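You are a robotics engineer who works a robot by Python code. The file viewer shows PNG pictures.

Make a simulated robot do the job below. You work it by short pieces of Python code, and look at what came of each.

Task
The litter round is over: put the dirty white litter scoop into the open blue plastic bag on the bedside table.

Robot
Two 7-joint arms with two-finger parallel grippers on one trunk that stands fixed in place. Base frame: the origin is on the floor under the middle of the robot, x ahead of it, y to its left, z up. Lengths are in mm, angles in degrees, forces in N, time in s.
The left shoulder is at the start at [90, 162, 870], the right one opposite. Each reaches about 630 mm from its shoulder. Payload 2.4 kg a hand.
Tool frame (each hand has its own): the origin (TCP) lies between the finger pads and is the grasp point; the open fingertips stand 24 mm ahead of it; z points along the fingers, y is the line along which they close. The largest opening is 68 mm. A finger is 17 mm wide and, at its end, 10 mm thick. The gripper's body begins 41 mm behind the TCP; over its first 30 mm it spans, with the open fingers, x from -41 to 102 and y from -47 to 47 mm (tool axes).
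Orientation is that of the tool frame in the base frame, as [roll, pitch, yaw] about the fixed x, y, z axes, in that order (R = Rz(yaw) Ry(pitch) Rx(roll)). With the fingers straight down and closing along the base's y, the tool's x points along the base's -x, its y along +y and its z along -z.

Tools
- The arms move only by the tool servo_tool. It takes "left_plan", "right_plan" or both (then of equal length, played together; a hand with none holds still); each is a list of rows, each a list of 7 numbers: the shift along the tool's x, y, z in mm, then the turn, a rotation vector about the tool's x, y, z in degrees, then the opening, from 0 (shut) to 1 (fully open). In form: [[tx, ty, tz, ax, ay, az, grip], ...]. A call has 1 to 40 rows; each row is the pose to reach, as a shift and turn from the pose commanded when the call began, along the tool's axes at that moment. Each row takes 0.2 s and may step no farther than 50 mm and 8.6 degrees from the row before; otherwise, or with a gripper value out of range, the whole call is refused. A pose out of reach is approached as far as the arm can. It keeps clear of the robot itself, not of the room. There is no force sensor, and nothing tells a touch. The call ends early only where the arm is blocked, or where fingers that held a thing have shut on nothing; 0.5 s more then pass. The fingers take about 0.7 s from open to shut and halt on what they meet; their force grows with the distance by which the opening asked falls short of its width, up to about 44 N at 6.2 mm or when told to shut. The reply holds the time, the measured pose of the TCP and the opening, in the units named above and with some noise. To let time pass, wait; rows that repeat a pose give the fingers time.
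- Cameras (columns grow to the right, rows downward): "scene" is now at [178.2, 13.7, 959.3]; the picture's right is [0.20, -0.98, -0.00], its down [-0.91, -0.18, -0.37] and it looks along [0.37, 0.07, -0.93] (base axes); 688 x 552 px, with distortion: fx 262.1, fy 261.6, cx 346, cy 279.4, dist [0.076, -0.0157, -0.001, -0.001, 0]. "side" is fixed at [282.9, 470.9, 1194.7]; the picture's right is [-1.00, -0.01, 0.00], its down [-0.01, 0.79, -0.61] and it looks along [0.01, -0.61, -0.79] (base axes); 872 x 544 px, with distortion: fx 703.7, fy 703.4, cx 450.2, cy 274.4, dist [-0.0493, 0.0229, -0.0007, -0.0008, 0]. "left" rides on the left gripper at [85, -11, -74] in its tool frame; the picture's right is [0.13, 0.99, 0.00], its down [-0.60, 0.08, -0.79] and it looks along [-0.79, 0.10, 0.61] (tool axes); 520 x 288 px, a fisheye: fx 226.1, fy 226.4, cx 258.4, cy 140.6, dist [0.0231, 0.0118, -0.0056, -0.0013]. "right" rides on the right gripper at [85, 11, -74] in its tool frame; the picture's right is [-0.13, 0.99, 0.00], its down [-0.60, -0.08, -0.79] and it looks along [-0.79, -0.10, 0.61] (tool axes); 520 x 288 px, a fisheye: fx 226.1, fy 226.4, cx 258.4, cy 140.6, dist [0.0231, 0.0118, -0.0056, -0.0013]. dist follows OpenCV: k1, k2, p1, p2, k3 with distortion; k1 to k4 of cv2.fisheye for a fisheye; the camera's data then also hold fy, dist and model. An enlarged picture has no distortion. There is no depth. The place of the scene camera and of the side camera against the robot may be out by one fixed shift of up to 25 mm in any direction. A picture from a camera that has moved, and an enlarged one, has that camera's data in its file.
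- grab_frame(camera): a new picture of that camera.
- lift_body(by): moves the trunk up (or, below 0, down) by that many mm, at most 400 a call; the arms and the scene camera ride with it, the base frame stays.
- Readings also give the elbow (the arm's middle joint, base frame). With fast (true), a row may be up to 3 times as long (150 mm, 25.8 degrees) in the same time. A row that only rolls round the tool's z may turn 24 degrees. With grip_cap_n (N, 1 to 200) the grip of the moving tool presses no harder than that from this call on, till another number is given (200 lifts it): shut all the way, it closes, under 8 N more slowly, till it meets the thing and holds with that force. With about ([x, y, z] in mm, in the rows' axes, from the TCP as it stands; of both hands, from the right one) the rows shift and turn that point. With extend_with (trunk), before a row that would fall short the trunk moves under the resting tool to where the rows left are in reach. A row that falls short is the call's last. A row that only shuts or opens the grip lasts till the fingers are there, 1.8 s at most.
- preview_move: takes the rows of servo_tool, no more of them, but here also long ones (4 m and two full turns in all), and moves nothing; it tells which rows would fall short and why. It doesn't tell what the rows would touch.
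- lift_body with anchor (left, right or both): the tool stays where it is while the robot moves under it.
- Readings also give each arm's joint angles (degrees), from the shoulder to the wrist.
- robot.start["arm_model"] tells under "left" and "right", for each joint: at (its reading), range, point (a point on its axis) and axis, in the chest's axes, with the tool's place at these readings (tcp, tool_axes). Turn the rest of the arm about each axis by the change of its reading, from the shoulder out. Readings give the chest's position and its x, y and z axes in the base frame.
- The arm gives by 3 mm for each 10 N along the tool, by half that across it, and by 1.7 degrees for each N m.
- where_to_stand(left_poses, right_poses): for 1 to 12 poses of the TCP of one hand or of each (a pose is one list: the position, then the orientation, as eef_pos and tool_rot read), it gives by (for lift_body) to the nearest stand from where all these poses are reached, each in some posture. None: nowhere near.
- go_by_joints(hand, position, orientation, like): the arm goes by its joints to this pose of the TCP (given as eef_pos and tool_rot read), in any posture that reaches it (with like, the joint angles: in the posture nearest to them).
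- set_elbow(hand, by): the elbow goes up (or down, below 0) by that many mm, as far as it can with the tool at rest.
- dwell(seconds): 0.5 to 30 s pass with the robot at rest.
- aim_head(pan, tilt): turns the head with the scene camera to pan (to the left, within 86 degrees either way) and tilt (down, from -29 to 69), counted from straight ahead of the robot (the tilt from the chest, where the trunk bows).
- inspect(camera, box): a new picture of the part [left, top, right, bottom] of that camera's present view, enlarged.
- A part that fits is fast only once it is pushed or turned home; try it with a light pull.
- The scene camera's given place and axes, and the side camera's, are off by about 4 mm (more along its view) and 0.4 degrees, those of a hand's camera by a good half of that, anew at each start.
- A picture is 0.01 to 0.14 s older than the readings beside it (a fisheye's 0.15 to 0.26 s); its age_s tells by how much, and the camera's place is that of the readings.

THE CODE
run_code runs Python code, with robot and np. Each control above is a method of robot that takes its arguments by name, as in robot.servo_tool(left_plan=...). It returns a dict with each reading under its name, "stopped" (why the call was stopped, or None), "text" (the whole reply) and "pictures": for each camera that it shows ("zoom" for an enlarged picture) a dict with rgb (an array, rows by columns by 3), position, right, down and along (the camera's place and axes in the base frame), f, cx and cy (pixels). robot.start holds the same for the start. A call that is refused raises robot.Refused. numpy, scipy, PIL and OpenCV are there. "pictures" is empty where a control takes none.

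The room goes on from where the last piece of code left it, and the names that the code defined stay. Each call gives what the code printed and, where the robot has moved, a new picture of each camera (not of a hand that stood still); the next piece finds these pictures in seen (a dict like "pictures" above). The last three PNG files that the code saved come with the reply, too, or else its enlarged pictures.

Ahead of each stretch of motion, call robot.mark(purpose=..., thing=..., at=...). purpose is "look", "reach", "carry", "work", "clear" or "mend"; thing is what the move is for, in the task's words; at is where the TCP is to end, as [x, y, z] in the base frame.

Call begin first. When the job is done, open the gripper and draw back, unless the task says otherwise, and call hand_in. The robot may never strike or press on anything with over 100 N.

Request:
begin()

```text
The code runs in /workdir/runs/start0.
time_s: 0.0
left_eef_pos: [280.9, 205.1, 845.3]
left_tool_rot: [180.0, -0.1, -179.9]
left_gripper_width: 68.1
left_joint angles: [120.9, 69.9, -63.4, 131.1, 122.1, -115.2, 69.8]
left_elbow: [189.6, 375.9, 909.8]
right_eef_pos: [414.8, -326.4, 795.9]
right_tool_rot: [180.0, -0.1, 180.0]
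right_gripper_width: 68.1
right_joint angles: [108.5, -12.2, 69.6, 86.1, 89.9, 110.8, 105.8]
right_elbow: [330.3, -137.8, 885.8]
trunk travel left (down, up): [-88.0, 762.0]
chest position: [76.2, -0.2, 874.4]
chest axes: [[0.956, -0.0004, -0.2933], [0.0002, 1.0, -0.0006], [0.2933, 0.0005, 0.956]]
head pan, tilt: [11.3, 67.8]
at 0 s; pictures: scene, right, left, side
```

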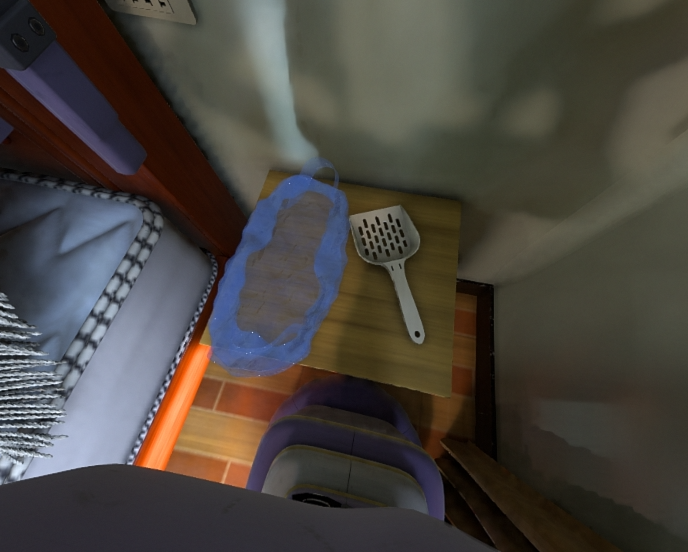

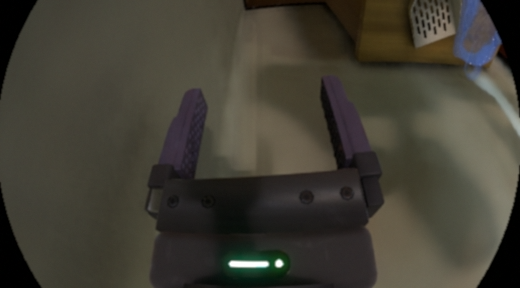

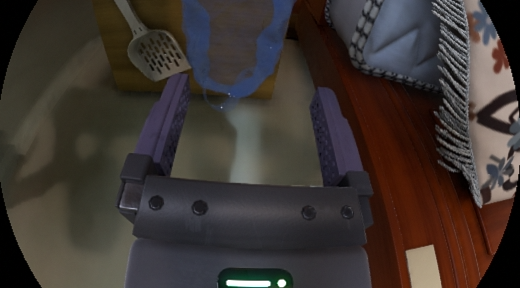

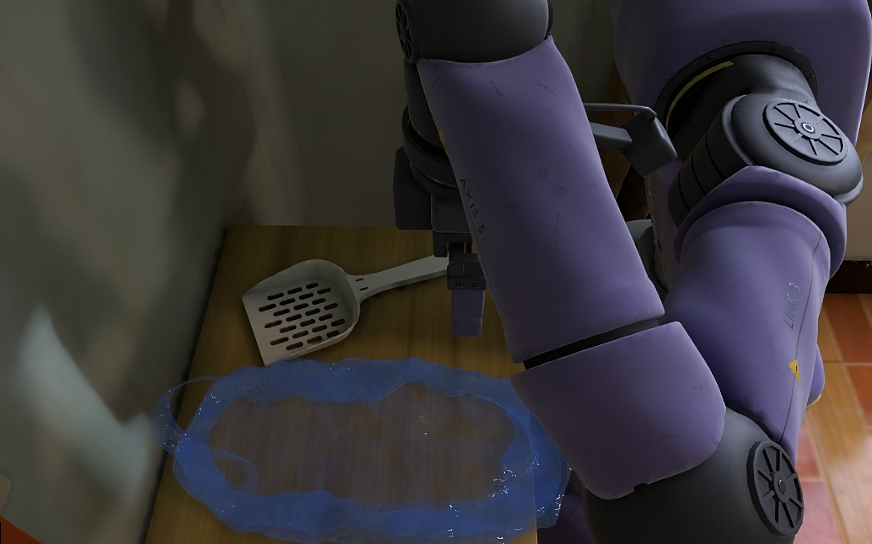

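```python
print(robot.start.keys())
print(robot.start['text'])
print(robot.start['arm_model'])
for k,v in robot.start['pictures'].items():
    print(k,{a:b for a,b in v.items() if a!='rgb'})
z1=robot.inspect(camera='scene',box=[180,140,480,410])
z2=robot.inspect(camera='side',box=[130,210,600,544])
for z in (z1,z2):
    print(z['text']); print({a:b for a,b in z['pictures']['zoom'].items() if a!='rgb'}, z['pictures']['zoom']['rgb'].shape)
```

```text
dict_keys(['stopped', 'text', 'time_s', 'left_eef_pos', 'left_tool_rot', 'left_gripper_width', 'left_joint angles', 'left_elbow', 'right_eef_pos', 'right_tool_rot', 'right_gripper_width', 'right_joint angles', 'right_elbow', 'trunk travel left (down, up)', 'chest position', 'chest axes', 'head pan, tilt', 'pictures', 'arm_model'])
time_s: 0.0
left_eef_pos: [280.9, 205.1, 845.3]
left_tool_rot: [180.0, -0.1, -179.9]
left_gripper_width: 68.1
left_joint angles: [120.9, 69.9, -63.4, 131.1, 122.1, -115.2, 69.8]
left_elbow: [189.6, 375.9, 909.8]
right_eef_pos: [414.8, -326.4, 795.9]
right_tool_rot: [180.0, -0.1, 180.0]
right_gripper_width: 68.1
right_joint angles: [108.5, -12.2, 69.6, 86.1, 89.9, 110.8, 105.8]
right_elbow: [330.3, -137.8, 885.8]
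trunk travel left (down, up): [-88.0, 762.0]
chest position: [76.2, -0.2, 874.4]
chest axes: [[0.956, -0.0004, -0.2933], [0.0002, 1.0, -0.0006], [0.2933, 0.0005, 0.956]]
head pan, tilt: [11.3, 67.8]
{'left': {'at': [120.94, 69.89, -63.42, 131.14, 122.1, -115.18, 69.75], 'range': [[-66.0, 170.0], [-23.0, 147.0], [-147.0, 147.0], [2.0, 144.0], [-164.0, 164.0], [-115.0, 115.0], [-172.0, 172.0]], 'point': [[14.6, 100.6, -0.7], [14.6, 161.7, -0.7], [35.6, 229.1, 12.2], [97.5, 378.3, 63.6], [123.8, 331.4, 116.5], [149.7, 203.9, 191.3], [166.1, 204.0, 138.8]], 'axis': [[0.0002, -1.0, -0.0006], [-0.5194, -0.0006, 0.8545], [-0.2936, -0.939, -0.1791], [0.8236, -0.1534, -0.546], [-0.1723, 0.8496, -0.4985], [-0.8954, -0.346, -0.2802], [-0.2982, -0.0012, 0.9545]], 'slides': [False, False, False, False, False, False, False], 'tcp': [199.2, 204.1, 32.9], 'tool_axes': [[-0.9545, 0.0001, -0.2982], [-0.0002, 1.0, 0.0012], [0.2982, 0.0012, -0.9545]]}, 'right': {'at': [108.47, -12.21, 69.57, 86.12, 89.94, 110.8, 105.81], 'range': [[-66.0, 170.0], [-23.0, 147.0], [-147.0, 147.0], [2.0, 144.0], [-164.0, 164.0], [-115.0, 115.0], [-172.0, 172.0]], 'point': [[14.6, -101.6, -0.8], [14.6, -162.8, -0.9], [81.0, -147.6, 21.8], [237.9, -136.2, 84.9], [271.6, -192.6, 121.7], [292.3, -327.7, 183.9], [308.7, -327.6, 131.4]], 'axis': [[0.0002, -1.0, -0.0006], [0.3227, 0.0006, -0.9465], [0.9251, 0.2115, 0.3155], [0.3723, -0.3406, -0.8633], [0.1376, -0.8997, 0.4143], [0.9182, 0.2727, 0.2871], [0.2983, 0.0008, -0.9545]], 'slides': [False, False, False, False, False, False, False], 'tcp': [341.8, -327.5, 25.5], 'tool_axes': [[-0.9545, -0.0003, -0.2983], [-0.0005, 1.0, 0.0007], [0.2983, 0.0008, -0.9545]]}}
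scene {'position': array([178.2,  13.7, 959.3]), 'right': array([ 1.957e-01, -9.807e-01, -6.000e-04]), 'down': array([-0.91  , -0.1814, -0.3728]), 'along': array([ 0.3654,  0.0735, -0.9279]), 'f': 262.1, 'cx': 346.0, 'cy': 279.4, 'fy': 261.6, 'dist': array([ 0.076 , -0.0157, -0.001 , -0.001 ,  0.    ]), 'model': 'radial', 'age_s': 0.034}
right {'position': array([ 330.9, -315.4,  870.4]), 'right': array([ 0.1283,  0.9917, -0.0013]), 'down': array([ 0.6049, -0.0772,  0.7925]), 'along': array([ 0.7858, -0.1024, -0.6099]), 'f': 226.1, 'cx': 258.4, 'cy': 140.6, 'fy': 226.4, 'dist': array([ 0.0231,  0.0118, -0.0056, -0.0013]), 'model': 'fisheye', 'age_s': 0.203}
left {'position': array([198.3, 194.5, 919.7]), 'right': array([-1.280e-01,  9.918e-01,  2.000e-04]), 'down': array([0.6044, 0.0778, 0.7928]), 'along': array([ 0.7863,  0.1016, -0.6094]), 'f': 226.1, 'cx': 258.4, 'cy': 140.6, 'fy': 226.4, 'dist': array([ 0.0231,  0.0118, -0.0056, -0.0013]), 'model': 'fisheye', 'age_s': 0.231}
side {'position': array([ 282.9,  470.9, 1194.7]), 'right': array([-0.9999, -0.0112,  0.    ]), 'down': array([-0.0089,  0.7938, -0.6081]), 'along': array([ 0.0068, -0.6081, -0.7938]), 'f': 703.7, 'cx': 450.2, 'cy': 274.4, 'fy': 703.4, 'dist': array([-0.0493,  0.0229, -0.0007, -0.0008,  0.    ]), 'model': 'radial', 'age_s': 0.119}
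2.06 times; it has an f, cx and cy of its own
{'position': array([178.2,  13.7, 959.3]), 'right': array([ 1.957e-01, -9.807e-01, -6.000e-04]), 'down': array([-0.91  , -0.1814, -0.3728]), 'along': array([ 0.3654,  0.0735, -0.9279]), 'f': 540.8, 'cx': 374.4, 'cy': 282.0, 'age_s': 0.034} (548, 688, 3)
1.61 times; it has an f, cx and cy of its own
{'position': array([ 282.9,  470.9, 1194.7]), 'right': array([-0.9999, -0.0112,  0.    ]), 'down': array([-0.0089,  0.7938, -0.6081]), 'along': array([ 0.0068, -0.6081, -0.7938]), 'f': 1131.8, 'cx': 575.4, 'cy': 104.3, 'age_s': 0.119} (545, 872, 3)
at 0 s; pictures: 002_zoom.png, 003_zoom.png
```

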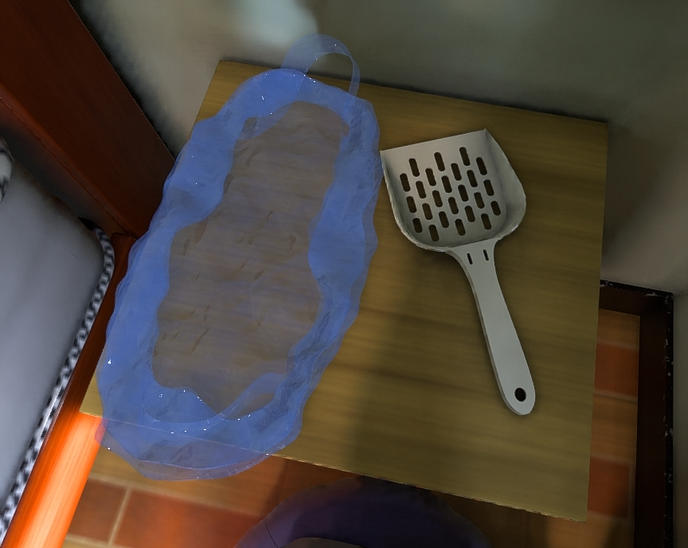

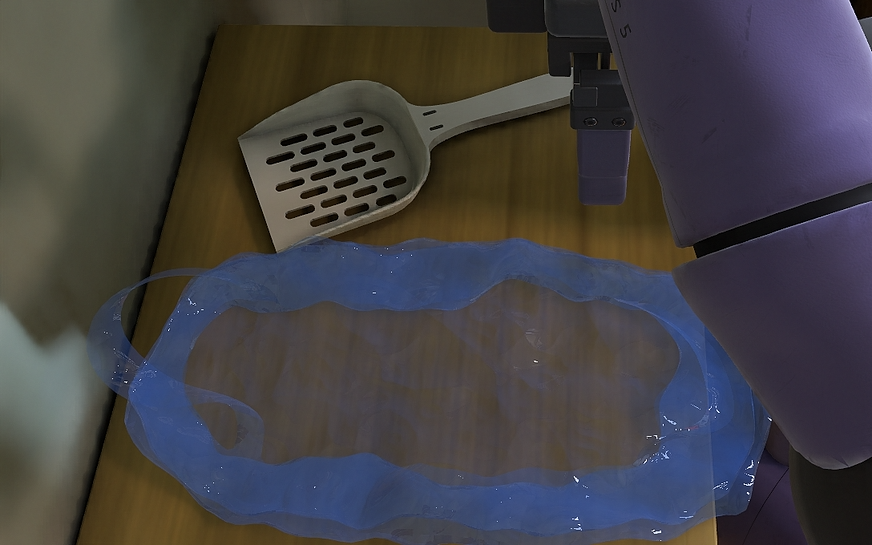

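```python
from PIL import Image
import cv2
from scipy.spatial.transform import Rotation as Rot
def save(z,name):
    p=z['pictures']['zoom'] if 'pictures' in z else z
    Image.fromarray(p['rgb']).save(name)
    print(name,{a:b for a,b in p.items() if a!='rgb'}, p['rgb'].shape)
    return p
A=save(robot.inspect(camera='scene',box=[320,195,450,355]),'a.png')
B=save(robot.inspect(camera='side',box=[225,230,465,380]),'b.png')
C=save(robot.inspect(camera='left',box=[90,0,300,120]),'c.png')
Z1=z1['pictures']['zoom'];Z2=z2['pictures']['zoom']
```

```text
a.png {'position': array([178.2,  13.7, 959.3]), 'right': array([ 1.957e-01, -9.807e-01, -6.000e-04]), 'down': array([-0.91  , -0.1814, -0.3728]), 'along': array([ 0.3654,  0.0735, -0.9279]), 'f': 902.9, 'cx': 211.4, 'cy': 288.5, 'age_s': 0.034} (548, 688, 3)
b.png {'position': array([ 282.9,  470.9, 1194.7]), 'right': array([-0.9999, -0.0112,  0.    ]), 'down': array([-0.0089,  0.7938, -0.6081]), 'along': array([ 0.0068, -0.6081, -0.7938]), 'f': 2542.3, 'cx': 818.0, 'cy': 160.8, 'age_s': 0.119} (545, 872, 3)
c.png {'position': array([198.3, 194.5, 919.7]), 'right': array([-1.280e-01,  9.918e-01,  2.000e-04]), 'down': array([0.6044, 0.0778, 0.7928]), 'along': array([ 0.7863,  0.1016, -0.6094]), 'f': 407.3, 'cx': 433.6, 'cy': 459.4, 'age_s': 0.231} (520, 520, 3)
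at 0 s; pictures: a.png, b.png, c.png
```

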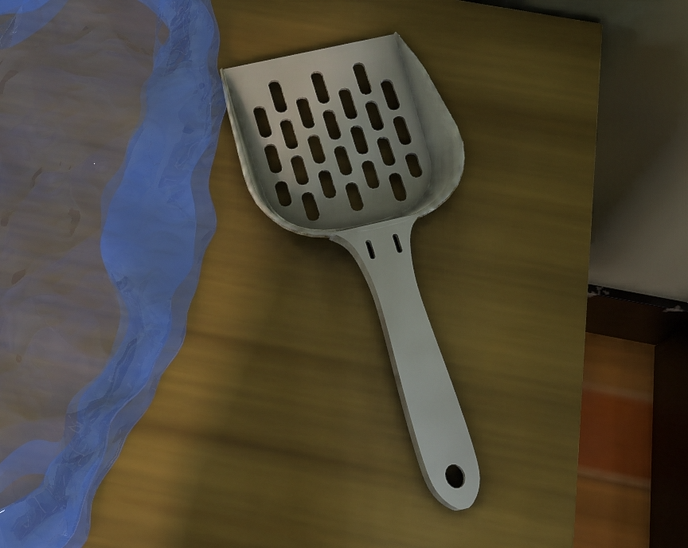

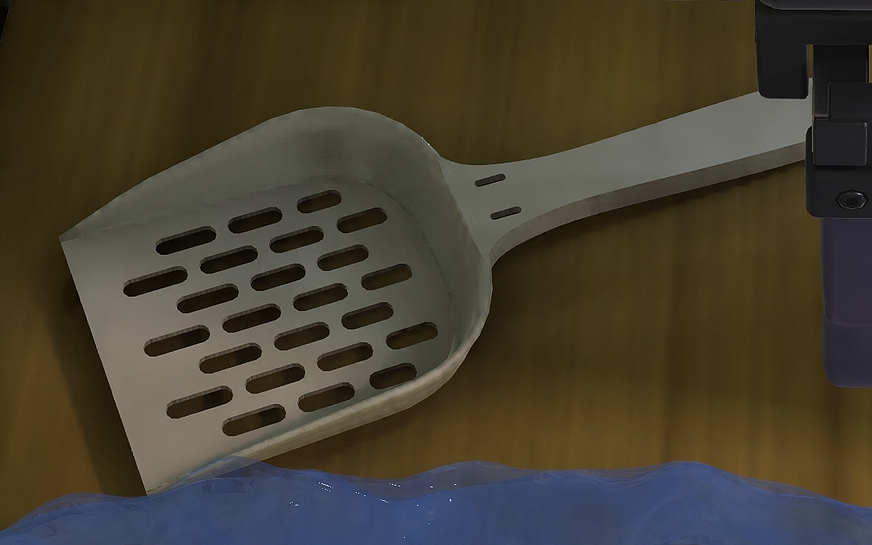

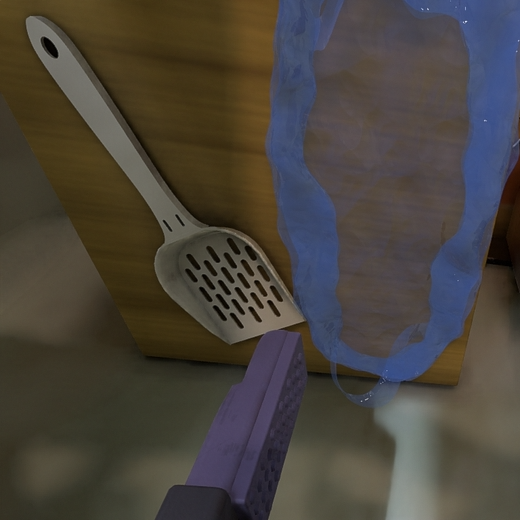

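```python
D=save(robot.inspect(camera='right',box=[350,0,510,90]),'d.png')
def ray(p,u,v):
    if 'dist' in p and p.get('model'):
        K=np.array([[p['f'],0,p['cx']],[0,p.get('fy',p['f']),p['cy']],[0,0,1]])
        pt=np.array([[[u,v]]],float)
        if p['model']=='fisheye': x,y=cv2.fisheye.undistortPoints(pt,K,np.array(p['dist'],float))[0,0]
        else: x,y=cv2.undistortPoints(pt,K,np.array(p['dist'],float))[0,0]
    else:
        x=(u-p['cx'])/p['f'];y=(v-p['cy'])/p['f']
    d=p['right']*x+p['down']*y+p['along']
    return np.array(p['position'],float),d/np.linalg.norm(d)
def tri(*obs):
    M=np.zeros((3,3));b=np.zeros(3);rs=[ray(*o) for o in obs]
    for o,d in rs:
        P=np.eye(3)-np.outer(d,d);M+=P;b+=P@o
    X=np.linalg.solve(M,b)
    return X.round(1),[round(float(np.linalg.norm(np.cross(X-o,d))),1) for o,d in rs]
def onz(p,u,v,z):
    o,d=ray(p,u,v);return (o+d*(z-o[2])/d[2]).round(1)
def proj(p,X):
    X=np.atleast_2d(np.array(X,float))-p['position']
    c=np.stack([X@p['right'],X@p['down'],X@p['along']],1)
    K=np.array([[p['f'],0,p['cx']],[0,p.get('fy',p['f']),p['cy']],[0,0,1]])
    if p.get('model')=='fisheye': return cv2.fisheye.projectPoints(c[None],np.zeros(3),np.zeros(3),K,np.array(p['dist'],float))[0][0]
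    if p.get('model'): return cv2.projectPoints(c,np.zeros(3),np.zeros(3),K,np.array(p['dist'],float))[0][:,0]
    return c[:,:2]/c[:,2:]*p['f']+[p['cx'],p['cy']]
F={'tipL':[(A,222,69),(B,147,494),(C,305,320)],
'tipR':[(A,397,33),(B,60,238),(C,230,344)],
'slotL':[(A,370,249),(B,506,213),(C,180,220.5)],
'slotR':[(A,397,243),(B,490,180),(C,167.5,225.5)],
'hole':[(A,455,476),(C,49,47)],
'tabFR':[(Z1,608,123),(Z2,219,25),(C,145,356)],
'tabFL':[(Z1,220,60),(C,458,386)],
}
for k,o in F.items():
    print(k,tri(*o))
    if len(o)==3: print('    ',tri(o[0],o[1]),tri(o[0],o[2]),tri(o[1],o[2]))
```

```text
d.png {'position': array([ 330.9, -315.4,  870.4]), 'right': array([ 0.1283,  0.9917, -0.0013]), 'down': array([ 0.6049, -0.0772,  0.7925]), 'along': array([ 0.7858, -0.1024, -0.6099]), 'f': 273.0, 'cx': -65.6, 'cy': 585.2, 'age_s': 0.203} (520, 520, 3)
tipL (array([498.3,  74.7, 498.7]), [4.3, 2.8, 6.2])
     (array([498.2,  72.3, 501.8]), [1.6, 1.6]) (array([513.2,  74.5, 477.7]), [3.1, 3.1]) (array([492.8,  79.5, 506. ]), [3.8, 3.8])
tipR (array([547. , -25.5, 495.6]), [5.5, 3.7, 7.5])
     (array([545.6, -27.9, 500. ]), [2.5, 2.5]) (array([570.5, -32. , 467.6]), [3.2, 3.2]) (array([538.6, -16.2, 506.3]), [4.4, 4.4])
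slotL (array([394.9, -28.3, 507.1]), [3.2, 4.0, 6.5])
     (array([393.4, -30.5, 510.9]), [1.0, 1.0]) (array([406.8, -33.7, 483.5]), [0.8, 0.8]) (array([388.2, -14.6, 526.3]), [3.6, 3.6])
slotR (array([401.6, -42.5, 506.4]), [3.3, 4.1, 6.7])
     (array([400.1, -44.6, 510.5]), [1.0, 1.0]) (array([414.2, -48.7, 482. ]), [0.9, 0.9]) (array([394.7, -28.3, 525.3]), [3.9, 3.9])
hole (array([291.8, -98.6, 466.3]), [1.2, 1.2])
tabFR (array([ 593. , -153.6,  480. ]), [6.6, 4.8, 9.3])
     (array([ 589.9, -155.8,  485.5]), [3.2, 3.2]) (array([ 629.8, -174. ,  440.1]), [2.6, 2.6]) (array([ 580. , -135.9,  496.5]), [5.2, 5.2])
tabFL (array([605.6, 283.3, 468.4]), [4.1, 4.1])
at 0 s; pictures: d.png
```

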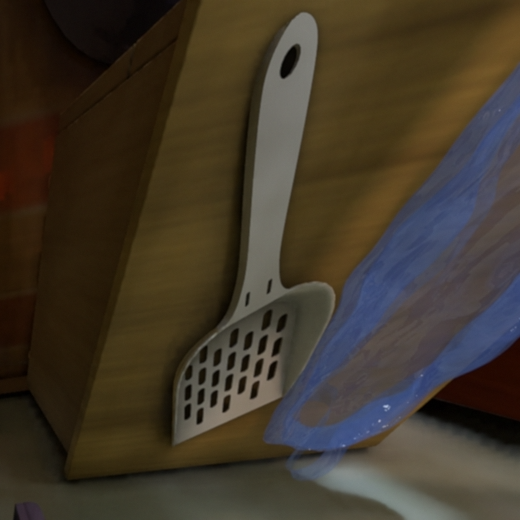

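```python
F={'tipL':[(A,222,69),(B,147,494),(C,305,320)],
'tipR':[(A,397,33),(B,60,238),(C,230,344),(D,173,446)],
'slotL':[(A,370,249),(B,506,213),(C,180,220.5),(D,269,286.5)],
'slotR':[(A,397,243),(B,490,180),(C,167.5,225.5),(D,247.5,299)],
'hole':[(A,455,476),(C,49,47),(D,290,61)],
'tabFR':[(Z1,608,123),(Z2,219,25),(C,145,356),(D,67,479)],
'tabFL':[(Z1,220,60),(C,458,386)],
}
for k,o in F.items():
    oo=[x for x in o if x[0] is C or x[0] is D]
    if len(oo)==2: print(k,tri(*oo))
from scipy.optimize import least_squares
def camid(p):
    return {178.2:0,282.9:1,198.3:2,330.9:3}[round(float(p['position'][0]),1)]
def adj(p,dp,dr):
    R=Rot.from_rotvec(np.radians(dr)).as_matrix()
    q=dict(p);q['position']=p['position']+dp
    for k in('right','down','along'):q[k]=R@p[k]
    return q
keys=list(F)
def res(x):
    sh=x[:3];c=x[3:27].reshape(4,6);P=x[27:].reshape(-1,3);r=[]
    for k,X in zip(keys,P):
        for p,u,v in F[k]:
            i=camid(p)
            q=adj(p,c[i,:3]+(sh if i<2 else 0),c[i,3:])
            r+=list((proj(q,X)[0]-[u,v])/(max(1.0,p['f']/900)))
    r+=list(sh/15)
    for i in range(4):
        r+=list(c[i,:3]/(3 if i<2 else 1.7))+list(c[i,3:]/(0.3 if i<2 else 0.2))
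    return np.array(r)
x0=np.r_[np.zeros(27),np.concatenate([tri(*F[k])[0] for k in keys])]
s=least_squares(res,x0)
print(s.cost,s.x[:3].round(1));print(s.x[3:27].reshape(4,6).round(2))
for k,X in zip(keys,s.x[27:].reshape(-1,3)):print(k,X.round(1))
SH=s.x[:3];CC=s.x[3:27].reshape(4,6)
def fix(p,i): return adj(p,CC[i,:3]+(SH if i<2 else 0),CC[i,3:])
```

```text
tipR (array([547.5, -18.3, 493.7]), [1.9, 1.9])
slotL (array([397.8, -21.6, 506.2]), [2.4, 2.4])
slotR (array([403.9, -34.9, 506.4]), [2.4, 2.4])
hole (array([290.7, -80.3, 493.9]), [3.5, 3.5])
tabFR (array([ 590.5, -141.9,  480.6]), [0.3, 0.3])
9.655992508495418 [  8.3   6.6 -16.5]
[[ 1.81  0.81 -2.01  0.18  0.13  0.38]
 [-1.48 -0.55  1.35 -0.18  0.07  0.01]
 [ 2.    0.68 -1.35  0.13 -0.14 -0.08]
 [-2.1  -0.76  1.56  0.01  0.11  0.13]]
tipL [500.7  81.  494. ]
tipR [546.9 -16.6 493.9]
slotL [397.1 -19.4 506. ]
slotR [403.3 -32.9 506.1]
hole [290.1 -78.8 492.8]
tabFR [ 590.1 -140.5  480.6]
tabFL [596.2 282.3 475.4]
at 0 s; pictures: none, as the robot has not moved
```

```python
Af,Bf,Cf,Df=fix(A,0),fix(B,1),fix(C,2),fix(D,3)
Z1f,Z2f=fix(Z1,0),fix(Z2,1)
for n,(u,v) in dict(FR=(608,123),FL=(220,60),NL=(80,411),NR=(587,521)).items(): print(n,onz(Z1f,u,v,480))
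E=save(robot.inspect(camera='scene',box=[195,150,365,385]),'e.png')
G=save(robot.inspect(camera='side',box=[140,335,590,544]),'g.png')
H=save(robot.inspect(camera='left',box=[165,0,310,120]),'h.png')
Ef,Gf,Hf=fix(E,0),fix(G,1),fix(H,2)
```

```text
FR [ 591.  -141.3  480. ]
FL [591.7 279.7 480. ]
NL [204.5 278.8 480. ]
NR [ 205.3 -142.5  480. ]
e.png {'position': array([178.2,  13.7, 959.3]), 'right': array([ 1.957e-01, -9.807e-01, -6.000e-04]), 'down': array([-0.91  , -0.1814, -0.3728]), 'along': array([ 0.3654,  0.0735, -0.9279]), 'f': 619.0, 'cx': 495.5, 'cy': 300.5, 'age_s': 0.034} (548, 688, 3)
g.png {'position': array([ 282.9,  470.9, 1194.7]), 'right': array([-0.9999, -0.0112,  0.    ]), 'down': array([-0.0089,  0.7938, -0.6081]), 'along': array([ 0.0068, -0.6081, -0.7938]), 'f': 1346.3, 'cx': 601.6, 'cy': -3.9, 'age_s': 0.119} (545, 872, 3)
h.png {'position': array([198.3, 194.5, 919.7]), 'right': array([-1.280e-01,  9.918e-01,  2.000e-04]), 'down': array([0.6044, 0.0778, 0.7928]), 'along': array([ 0.7863,  0.1016, -0.6094]), 'f': 679.7, 'cx': 339.9, 'cy': 546.8, 'age_s': 0.231} (520, 520, 3)
at 0 s; pictures: e.png, g.png, h.png
```

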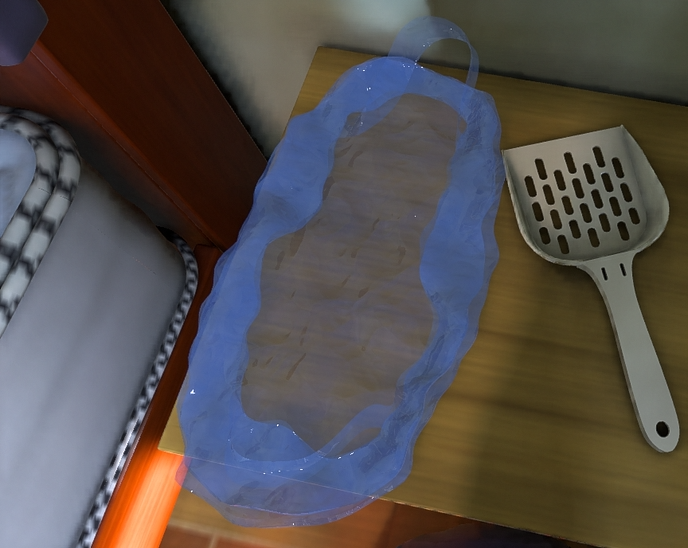

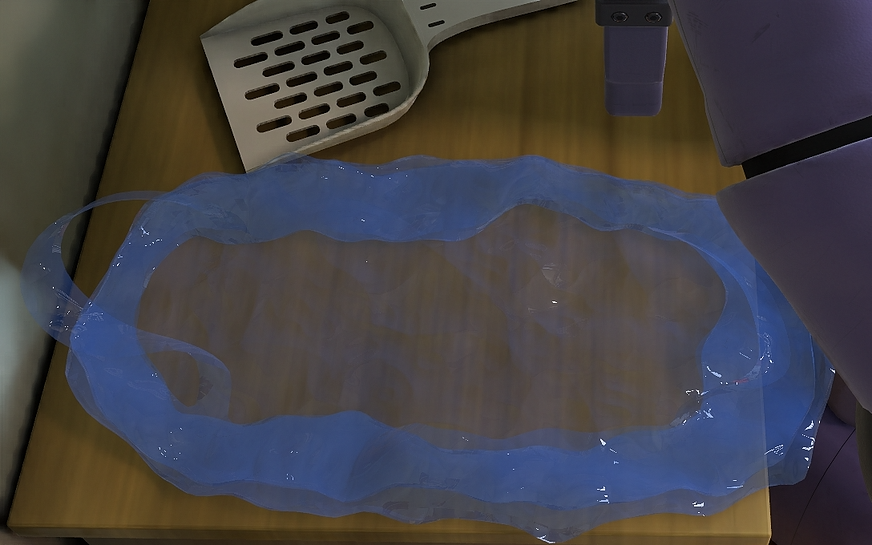

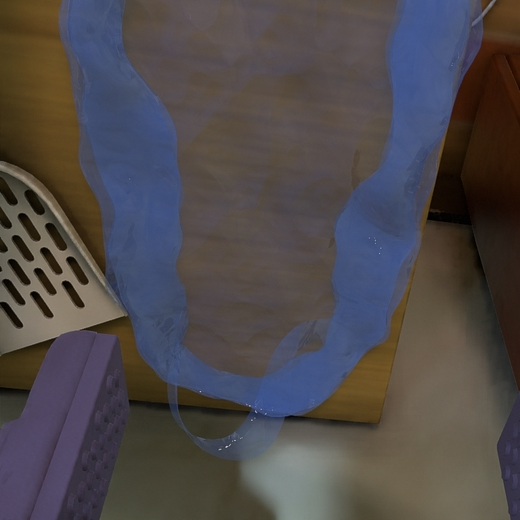

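```python
def ortho(p,z,xr=(150,650),yr=(-160,320),s=1.0):
    xs=np.arange(xr[1],xr[0],-1/s);ys=np.arange(yr[1],yr[0],-1/s)
    Y,X=np.meshgrid(ys,xs)
    uv=proj(p,np.stack([X.ravel(),Y.ravel(),np.full(X.size,z)],1)).astype(np.float32)
    im=cv2.remap(p['rgb'],uv[:,0].reshape(X.shape),uv[:,1].reshape(X.shape),cv2.INTER_LINEAR)
    im=np.clip(im.astype(float)*1.5,0,255).astype(np.uint8)
    for x in range(int(np.ceil(xr[0]/50))*50,xr[1],50):
        r=int((xr[1]-x)*s);im[r,::3]=255;cv2.putText(im,str(x),(0,r),0,0.35,(255,255,0),1)
    for y in range(int(np.ceil(yr[0]/50))*50,yr[1],50):
        c=int((yr[1]-y)*s)
        if c<im.shape[1]: im[::3,c]=255;cv2.putText(im,str(y),(c,10),0,0.35,(255,255,0),1)
    return im
for z in (510,540,570):
    ims=[ortho(p,z,(160,640),(40,310),1.3) for p in (Ef,Gf,Hf,Df)]
    Image.fromarray(np.hstack(ims)).save(f'o{z}.png')
```

```text
at 0 s; pictures: o510.png, o540.png, o570.png
```

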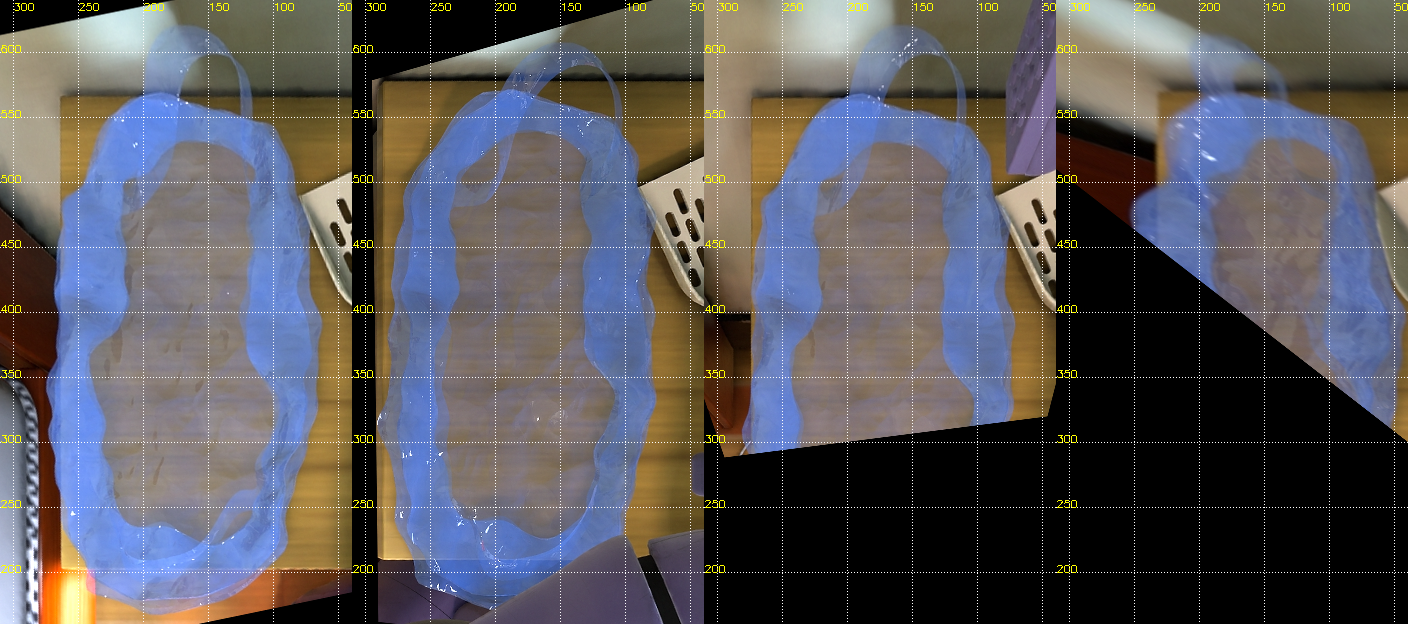

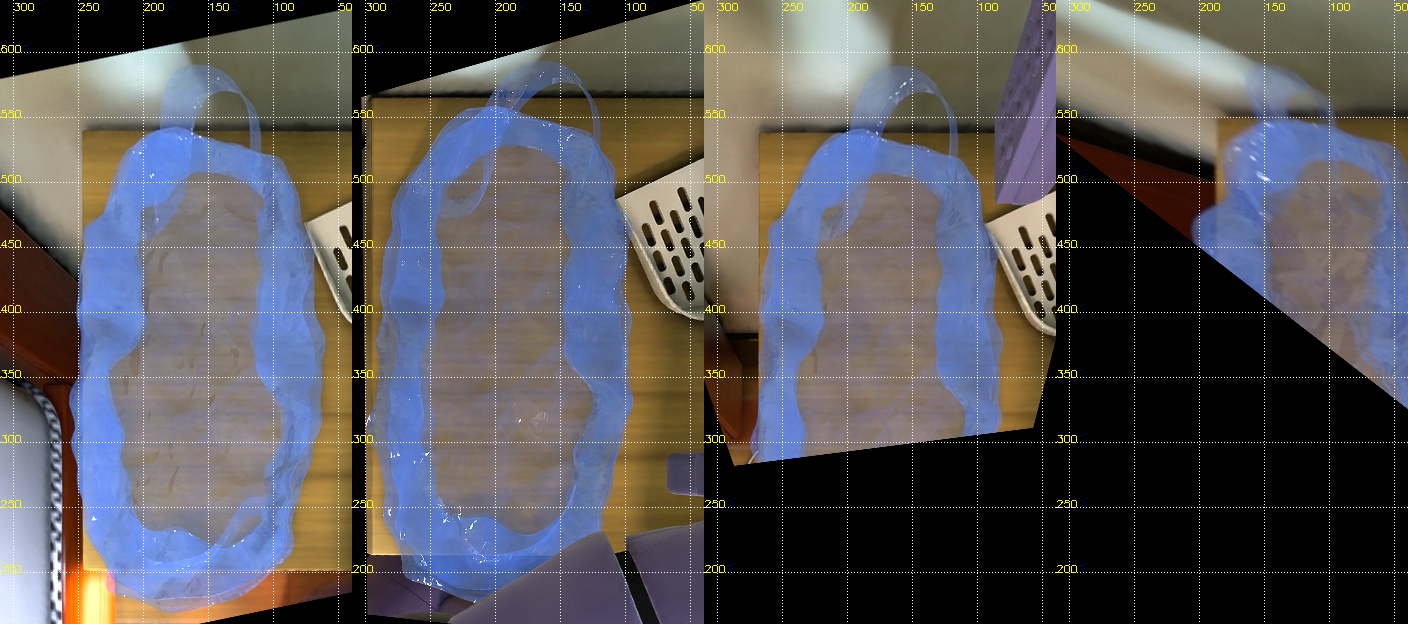

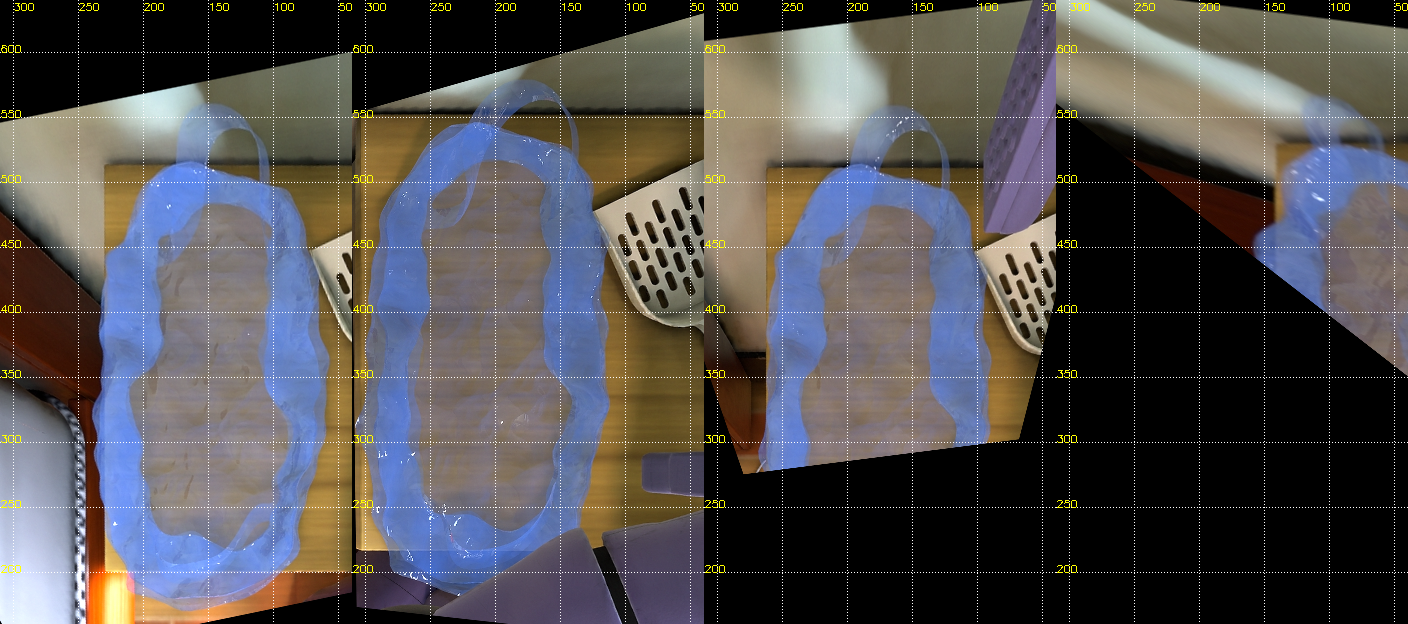

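```python
def enh(p,name,g=1.7):
    im=np.clip(p['rgb'].astype(float)*g,0,255).astype(np.uint8)
    lab=cv2.cvtColor(im,cv2.COLOR_RGB2LAB);lab[...,0]=cv2.createCLAHE(3.0,(4,4)).apply(lab[...,0])
    im=cv2.cvtColor(lab,cv2.COLOR_LAB2RGB)
    Image.fromarray(im).resize((int(im.shape[1]*1.5),int(im.shape[0]*1.5)),Image.LANCZOS).save(name)
G1=robot.inspect(camera='side',box=[140,345,380,544])['pictures']['zoom'];enh(G1,'g1.png')
G2=robot.inspect(camera='side',box=[350,345,590,544])['pictures']['zoom'];enh(G2,'g2.png')
D2=robot.inspect(camera='right',box=[430,0,510,85])['pictures']['zoom'];enh(D2,'d2.png')
```

```text
at 0 s; pictures: g1.png, g2.png, d2.png
```

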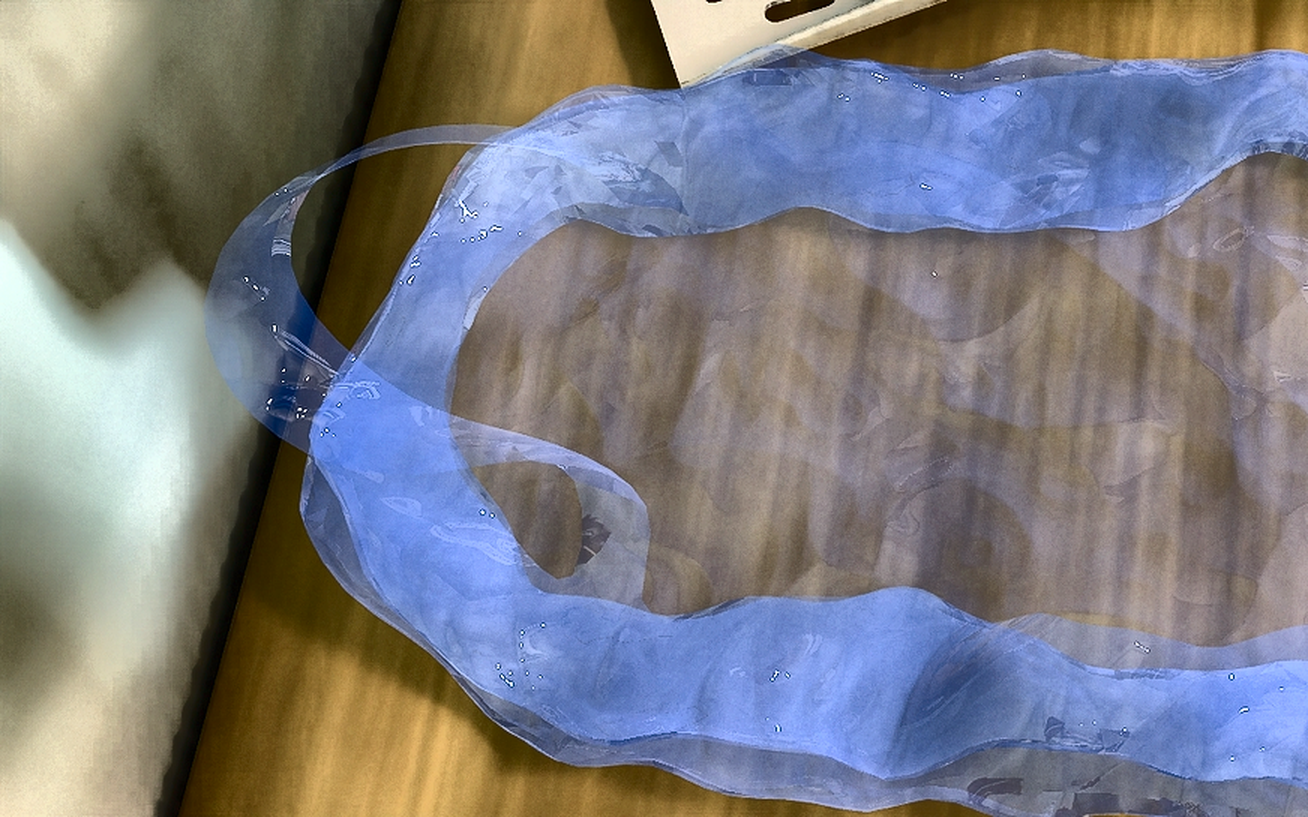

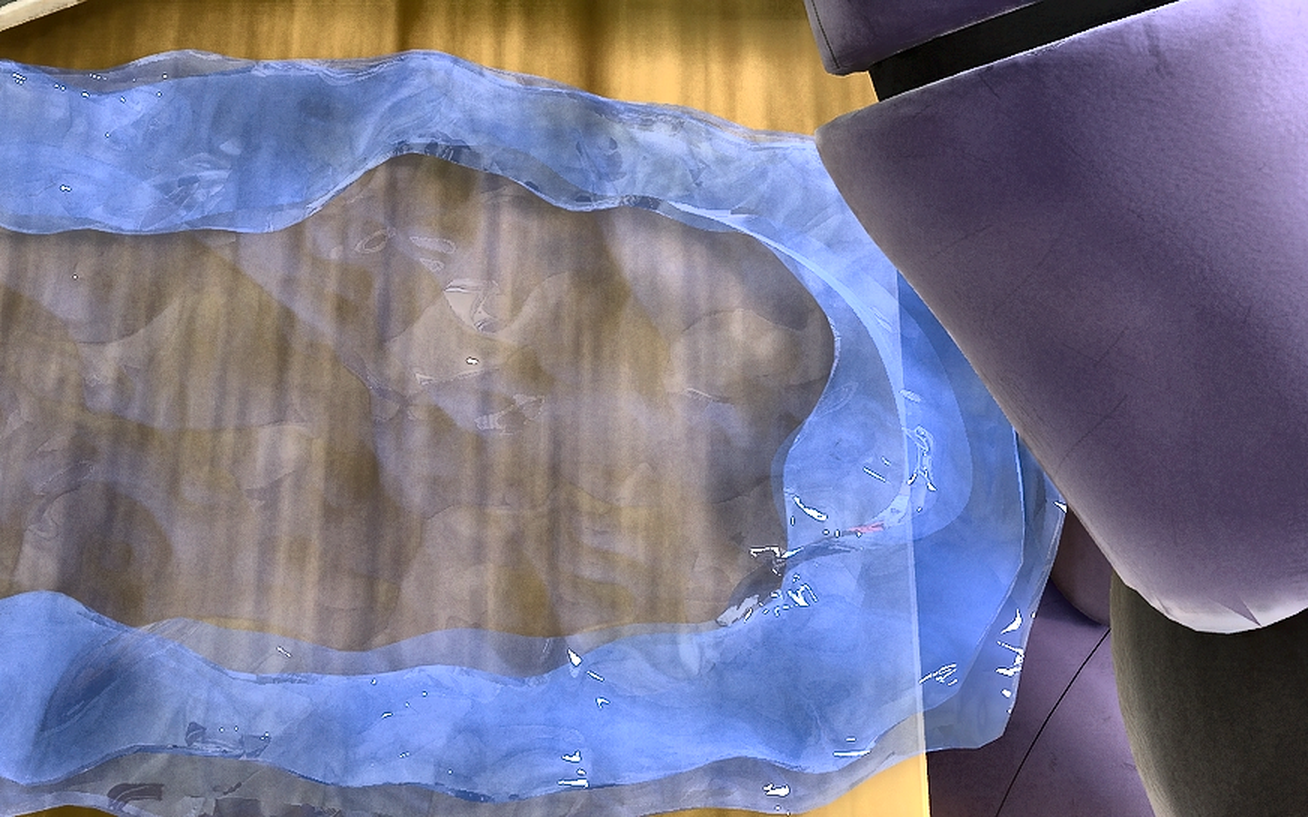

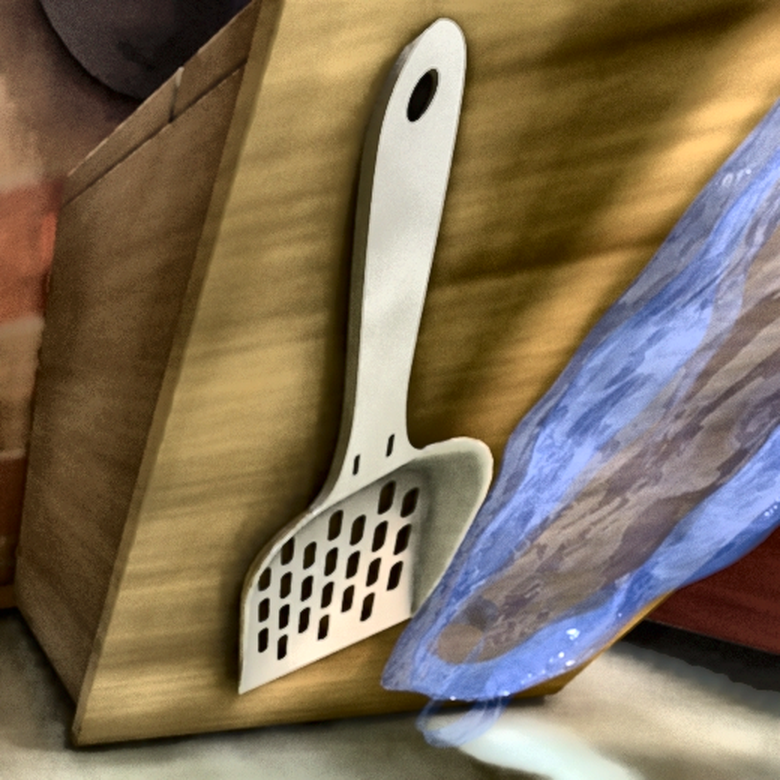

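```python
E1=robot.inspect(camera='scene',box=[235,150,365,270])['pictures']['zoom'];enh(E1,'e1.png',1.4)
E2=robot.inspect(camera='scene',box=[200,260,350,385])['pictures']['zoom'];enh(E2,'e2.png',1.4)
ims=[ortho(p,497,(160,640),(40,310),1.3) for p in (Ef,Gf,Hf,Df)]
Image.fromarray(np.hstack(ims)).save('o497.png')
```

```text
at 0 s; pictures: e1.png, e2.png, o497.png
```

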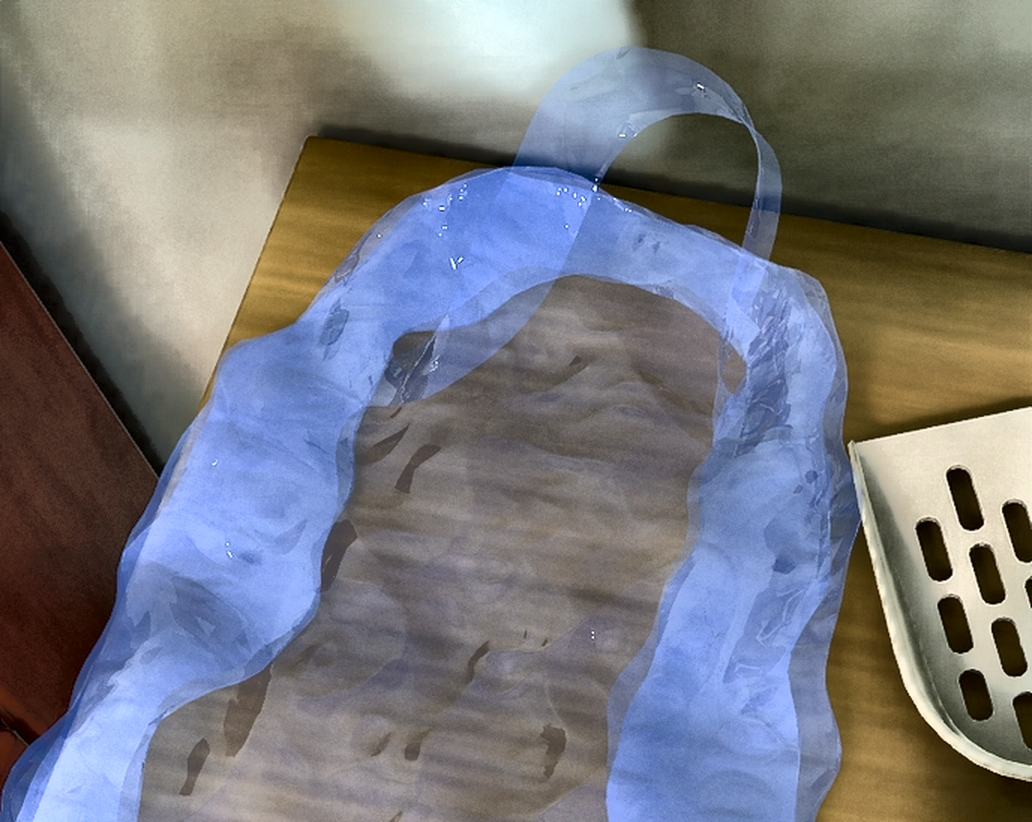

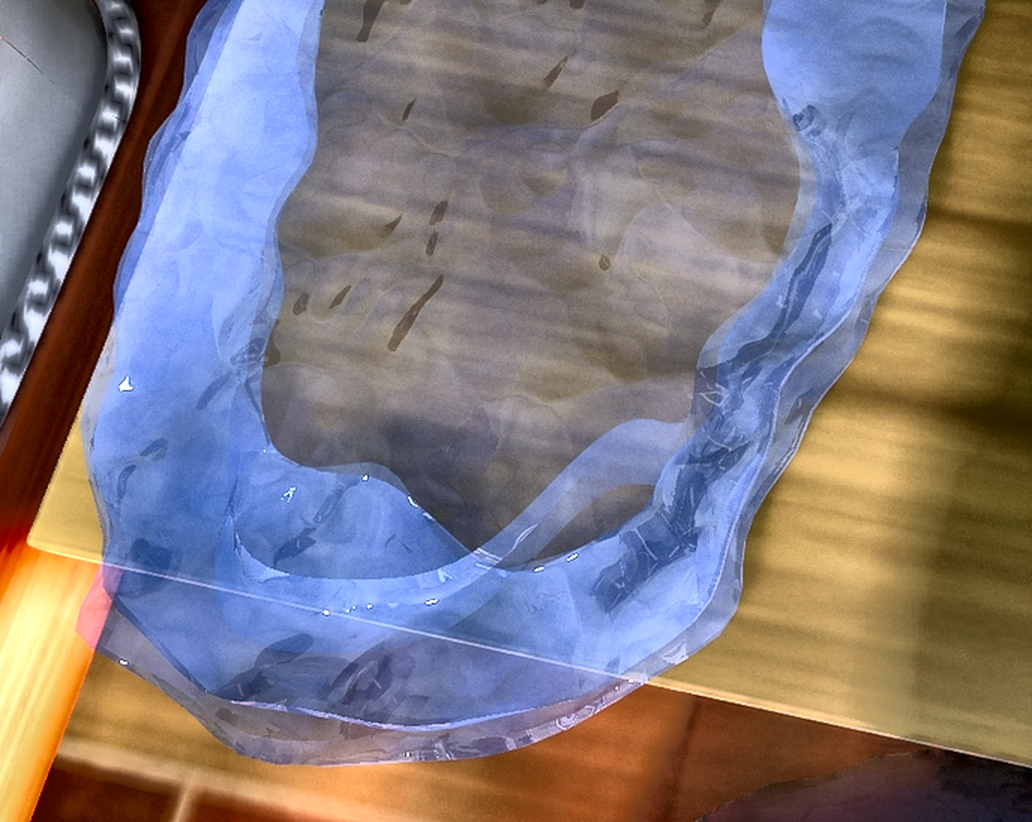

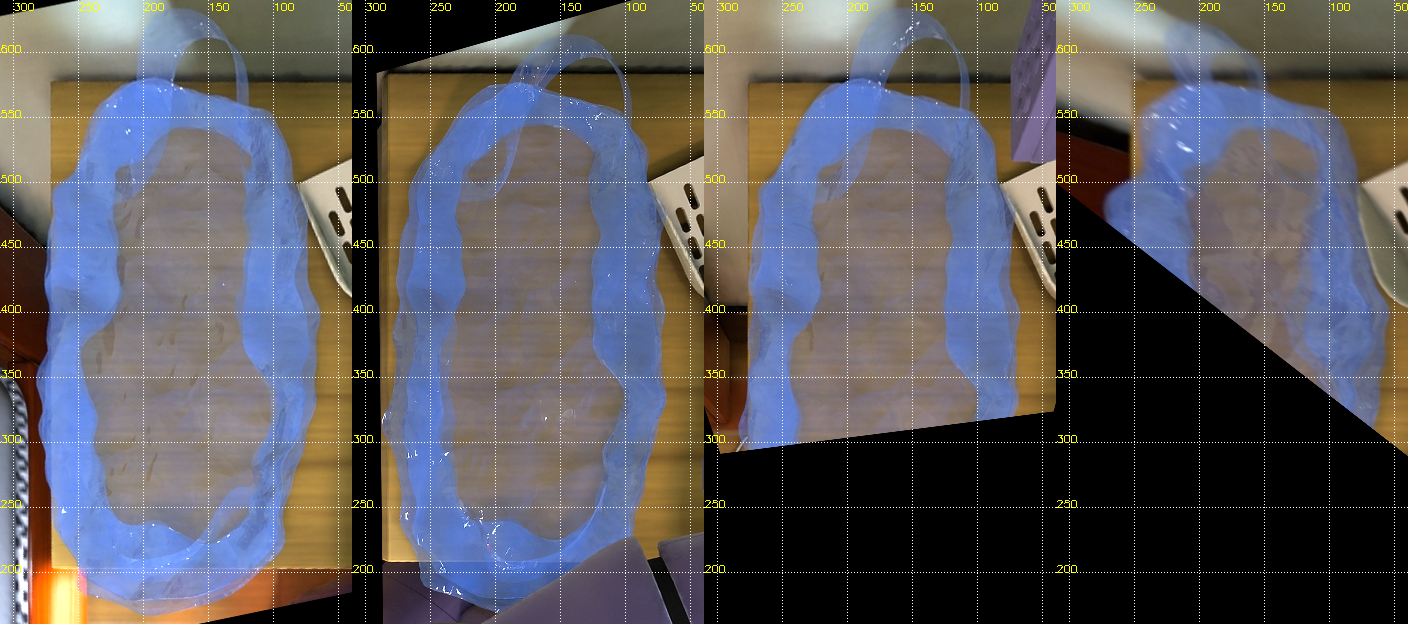

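```python
th=np.radians(25.4);U=np.array([np.cos(th),np.sin(th),0]);V=np.array([-np.sin(th),np.cos(th),0]);O=np.array([523.8,32.2,0])
def ortho2(p,z,O=O,U=U,V=V,ur=(-290,20),vr=(-80,80),s=2.2):
    us=np.arange(ur[1],ur[0],-1/s);vs=np.arange(vr[1],vr[0],-1/s)
    VV,UU=np.meshgrid(vs,us)
    P=O+UU.ravel()[:,None]*U+VV.ravel()[:,None]*V+[0,0,z]
    uv=proj(p,P).astype(np.float32)
    im=cv2.remap(p['rgb'],uv[:,0].reshape(UU.shape),uv[:,1].reshape(UU.shape),cv2.INTER_LINEAR)
    im=np.clip(im.astype(float)*1.6,0,255).astype(np.uint8)
    for x in range(-280,ur[1],20):
        r=int((ur[1]-x)*s);im[r,::4]=255;cv2.putText(im,str(x),(0,r),0,0.35,(255,255,0),1)
    for y in range(-60,vr[1],20):
        c=int((vr[1]-y)*s);im[::4,c]=255;cv2.putText(im,str(y),(c,10),0,0.35,(255,255,0),1)
    return im
for z in (486,498,510):
    Image.fromarray(np.hstack([ortho2(p,z) for p in (Af,Bf,Cf,Df)])).save(f's{z}.png')
```

```text
at 0 s; pictures: s486.png, s498.png, s510.png
```

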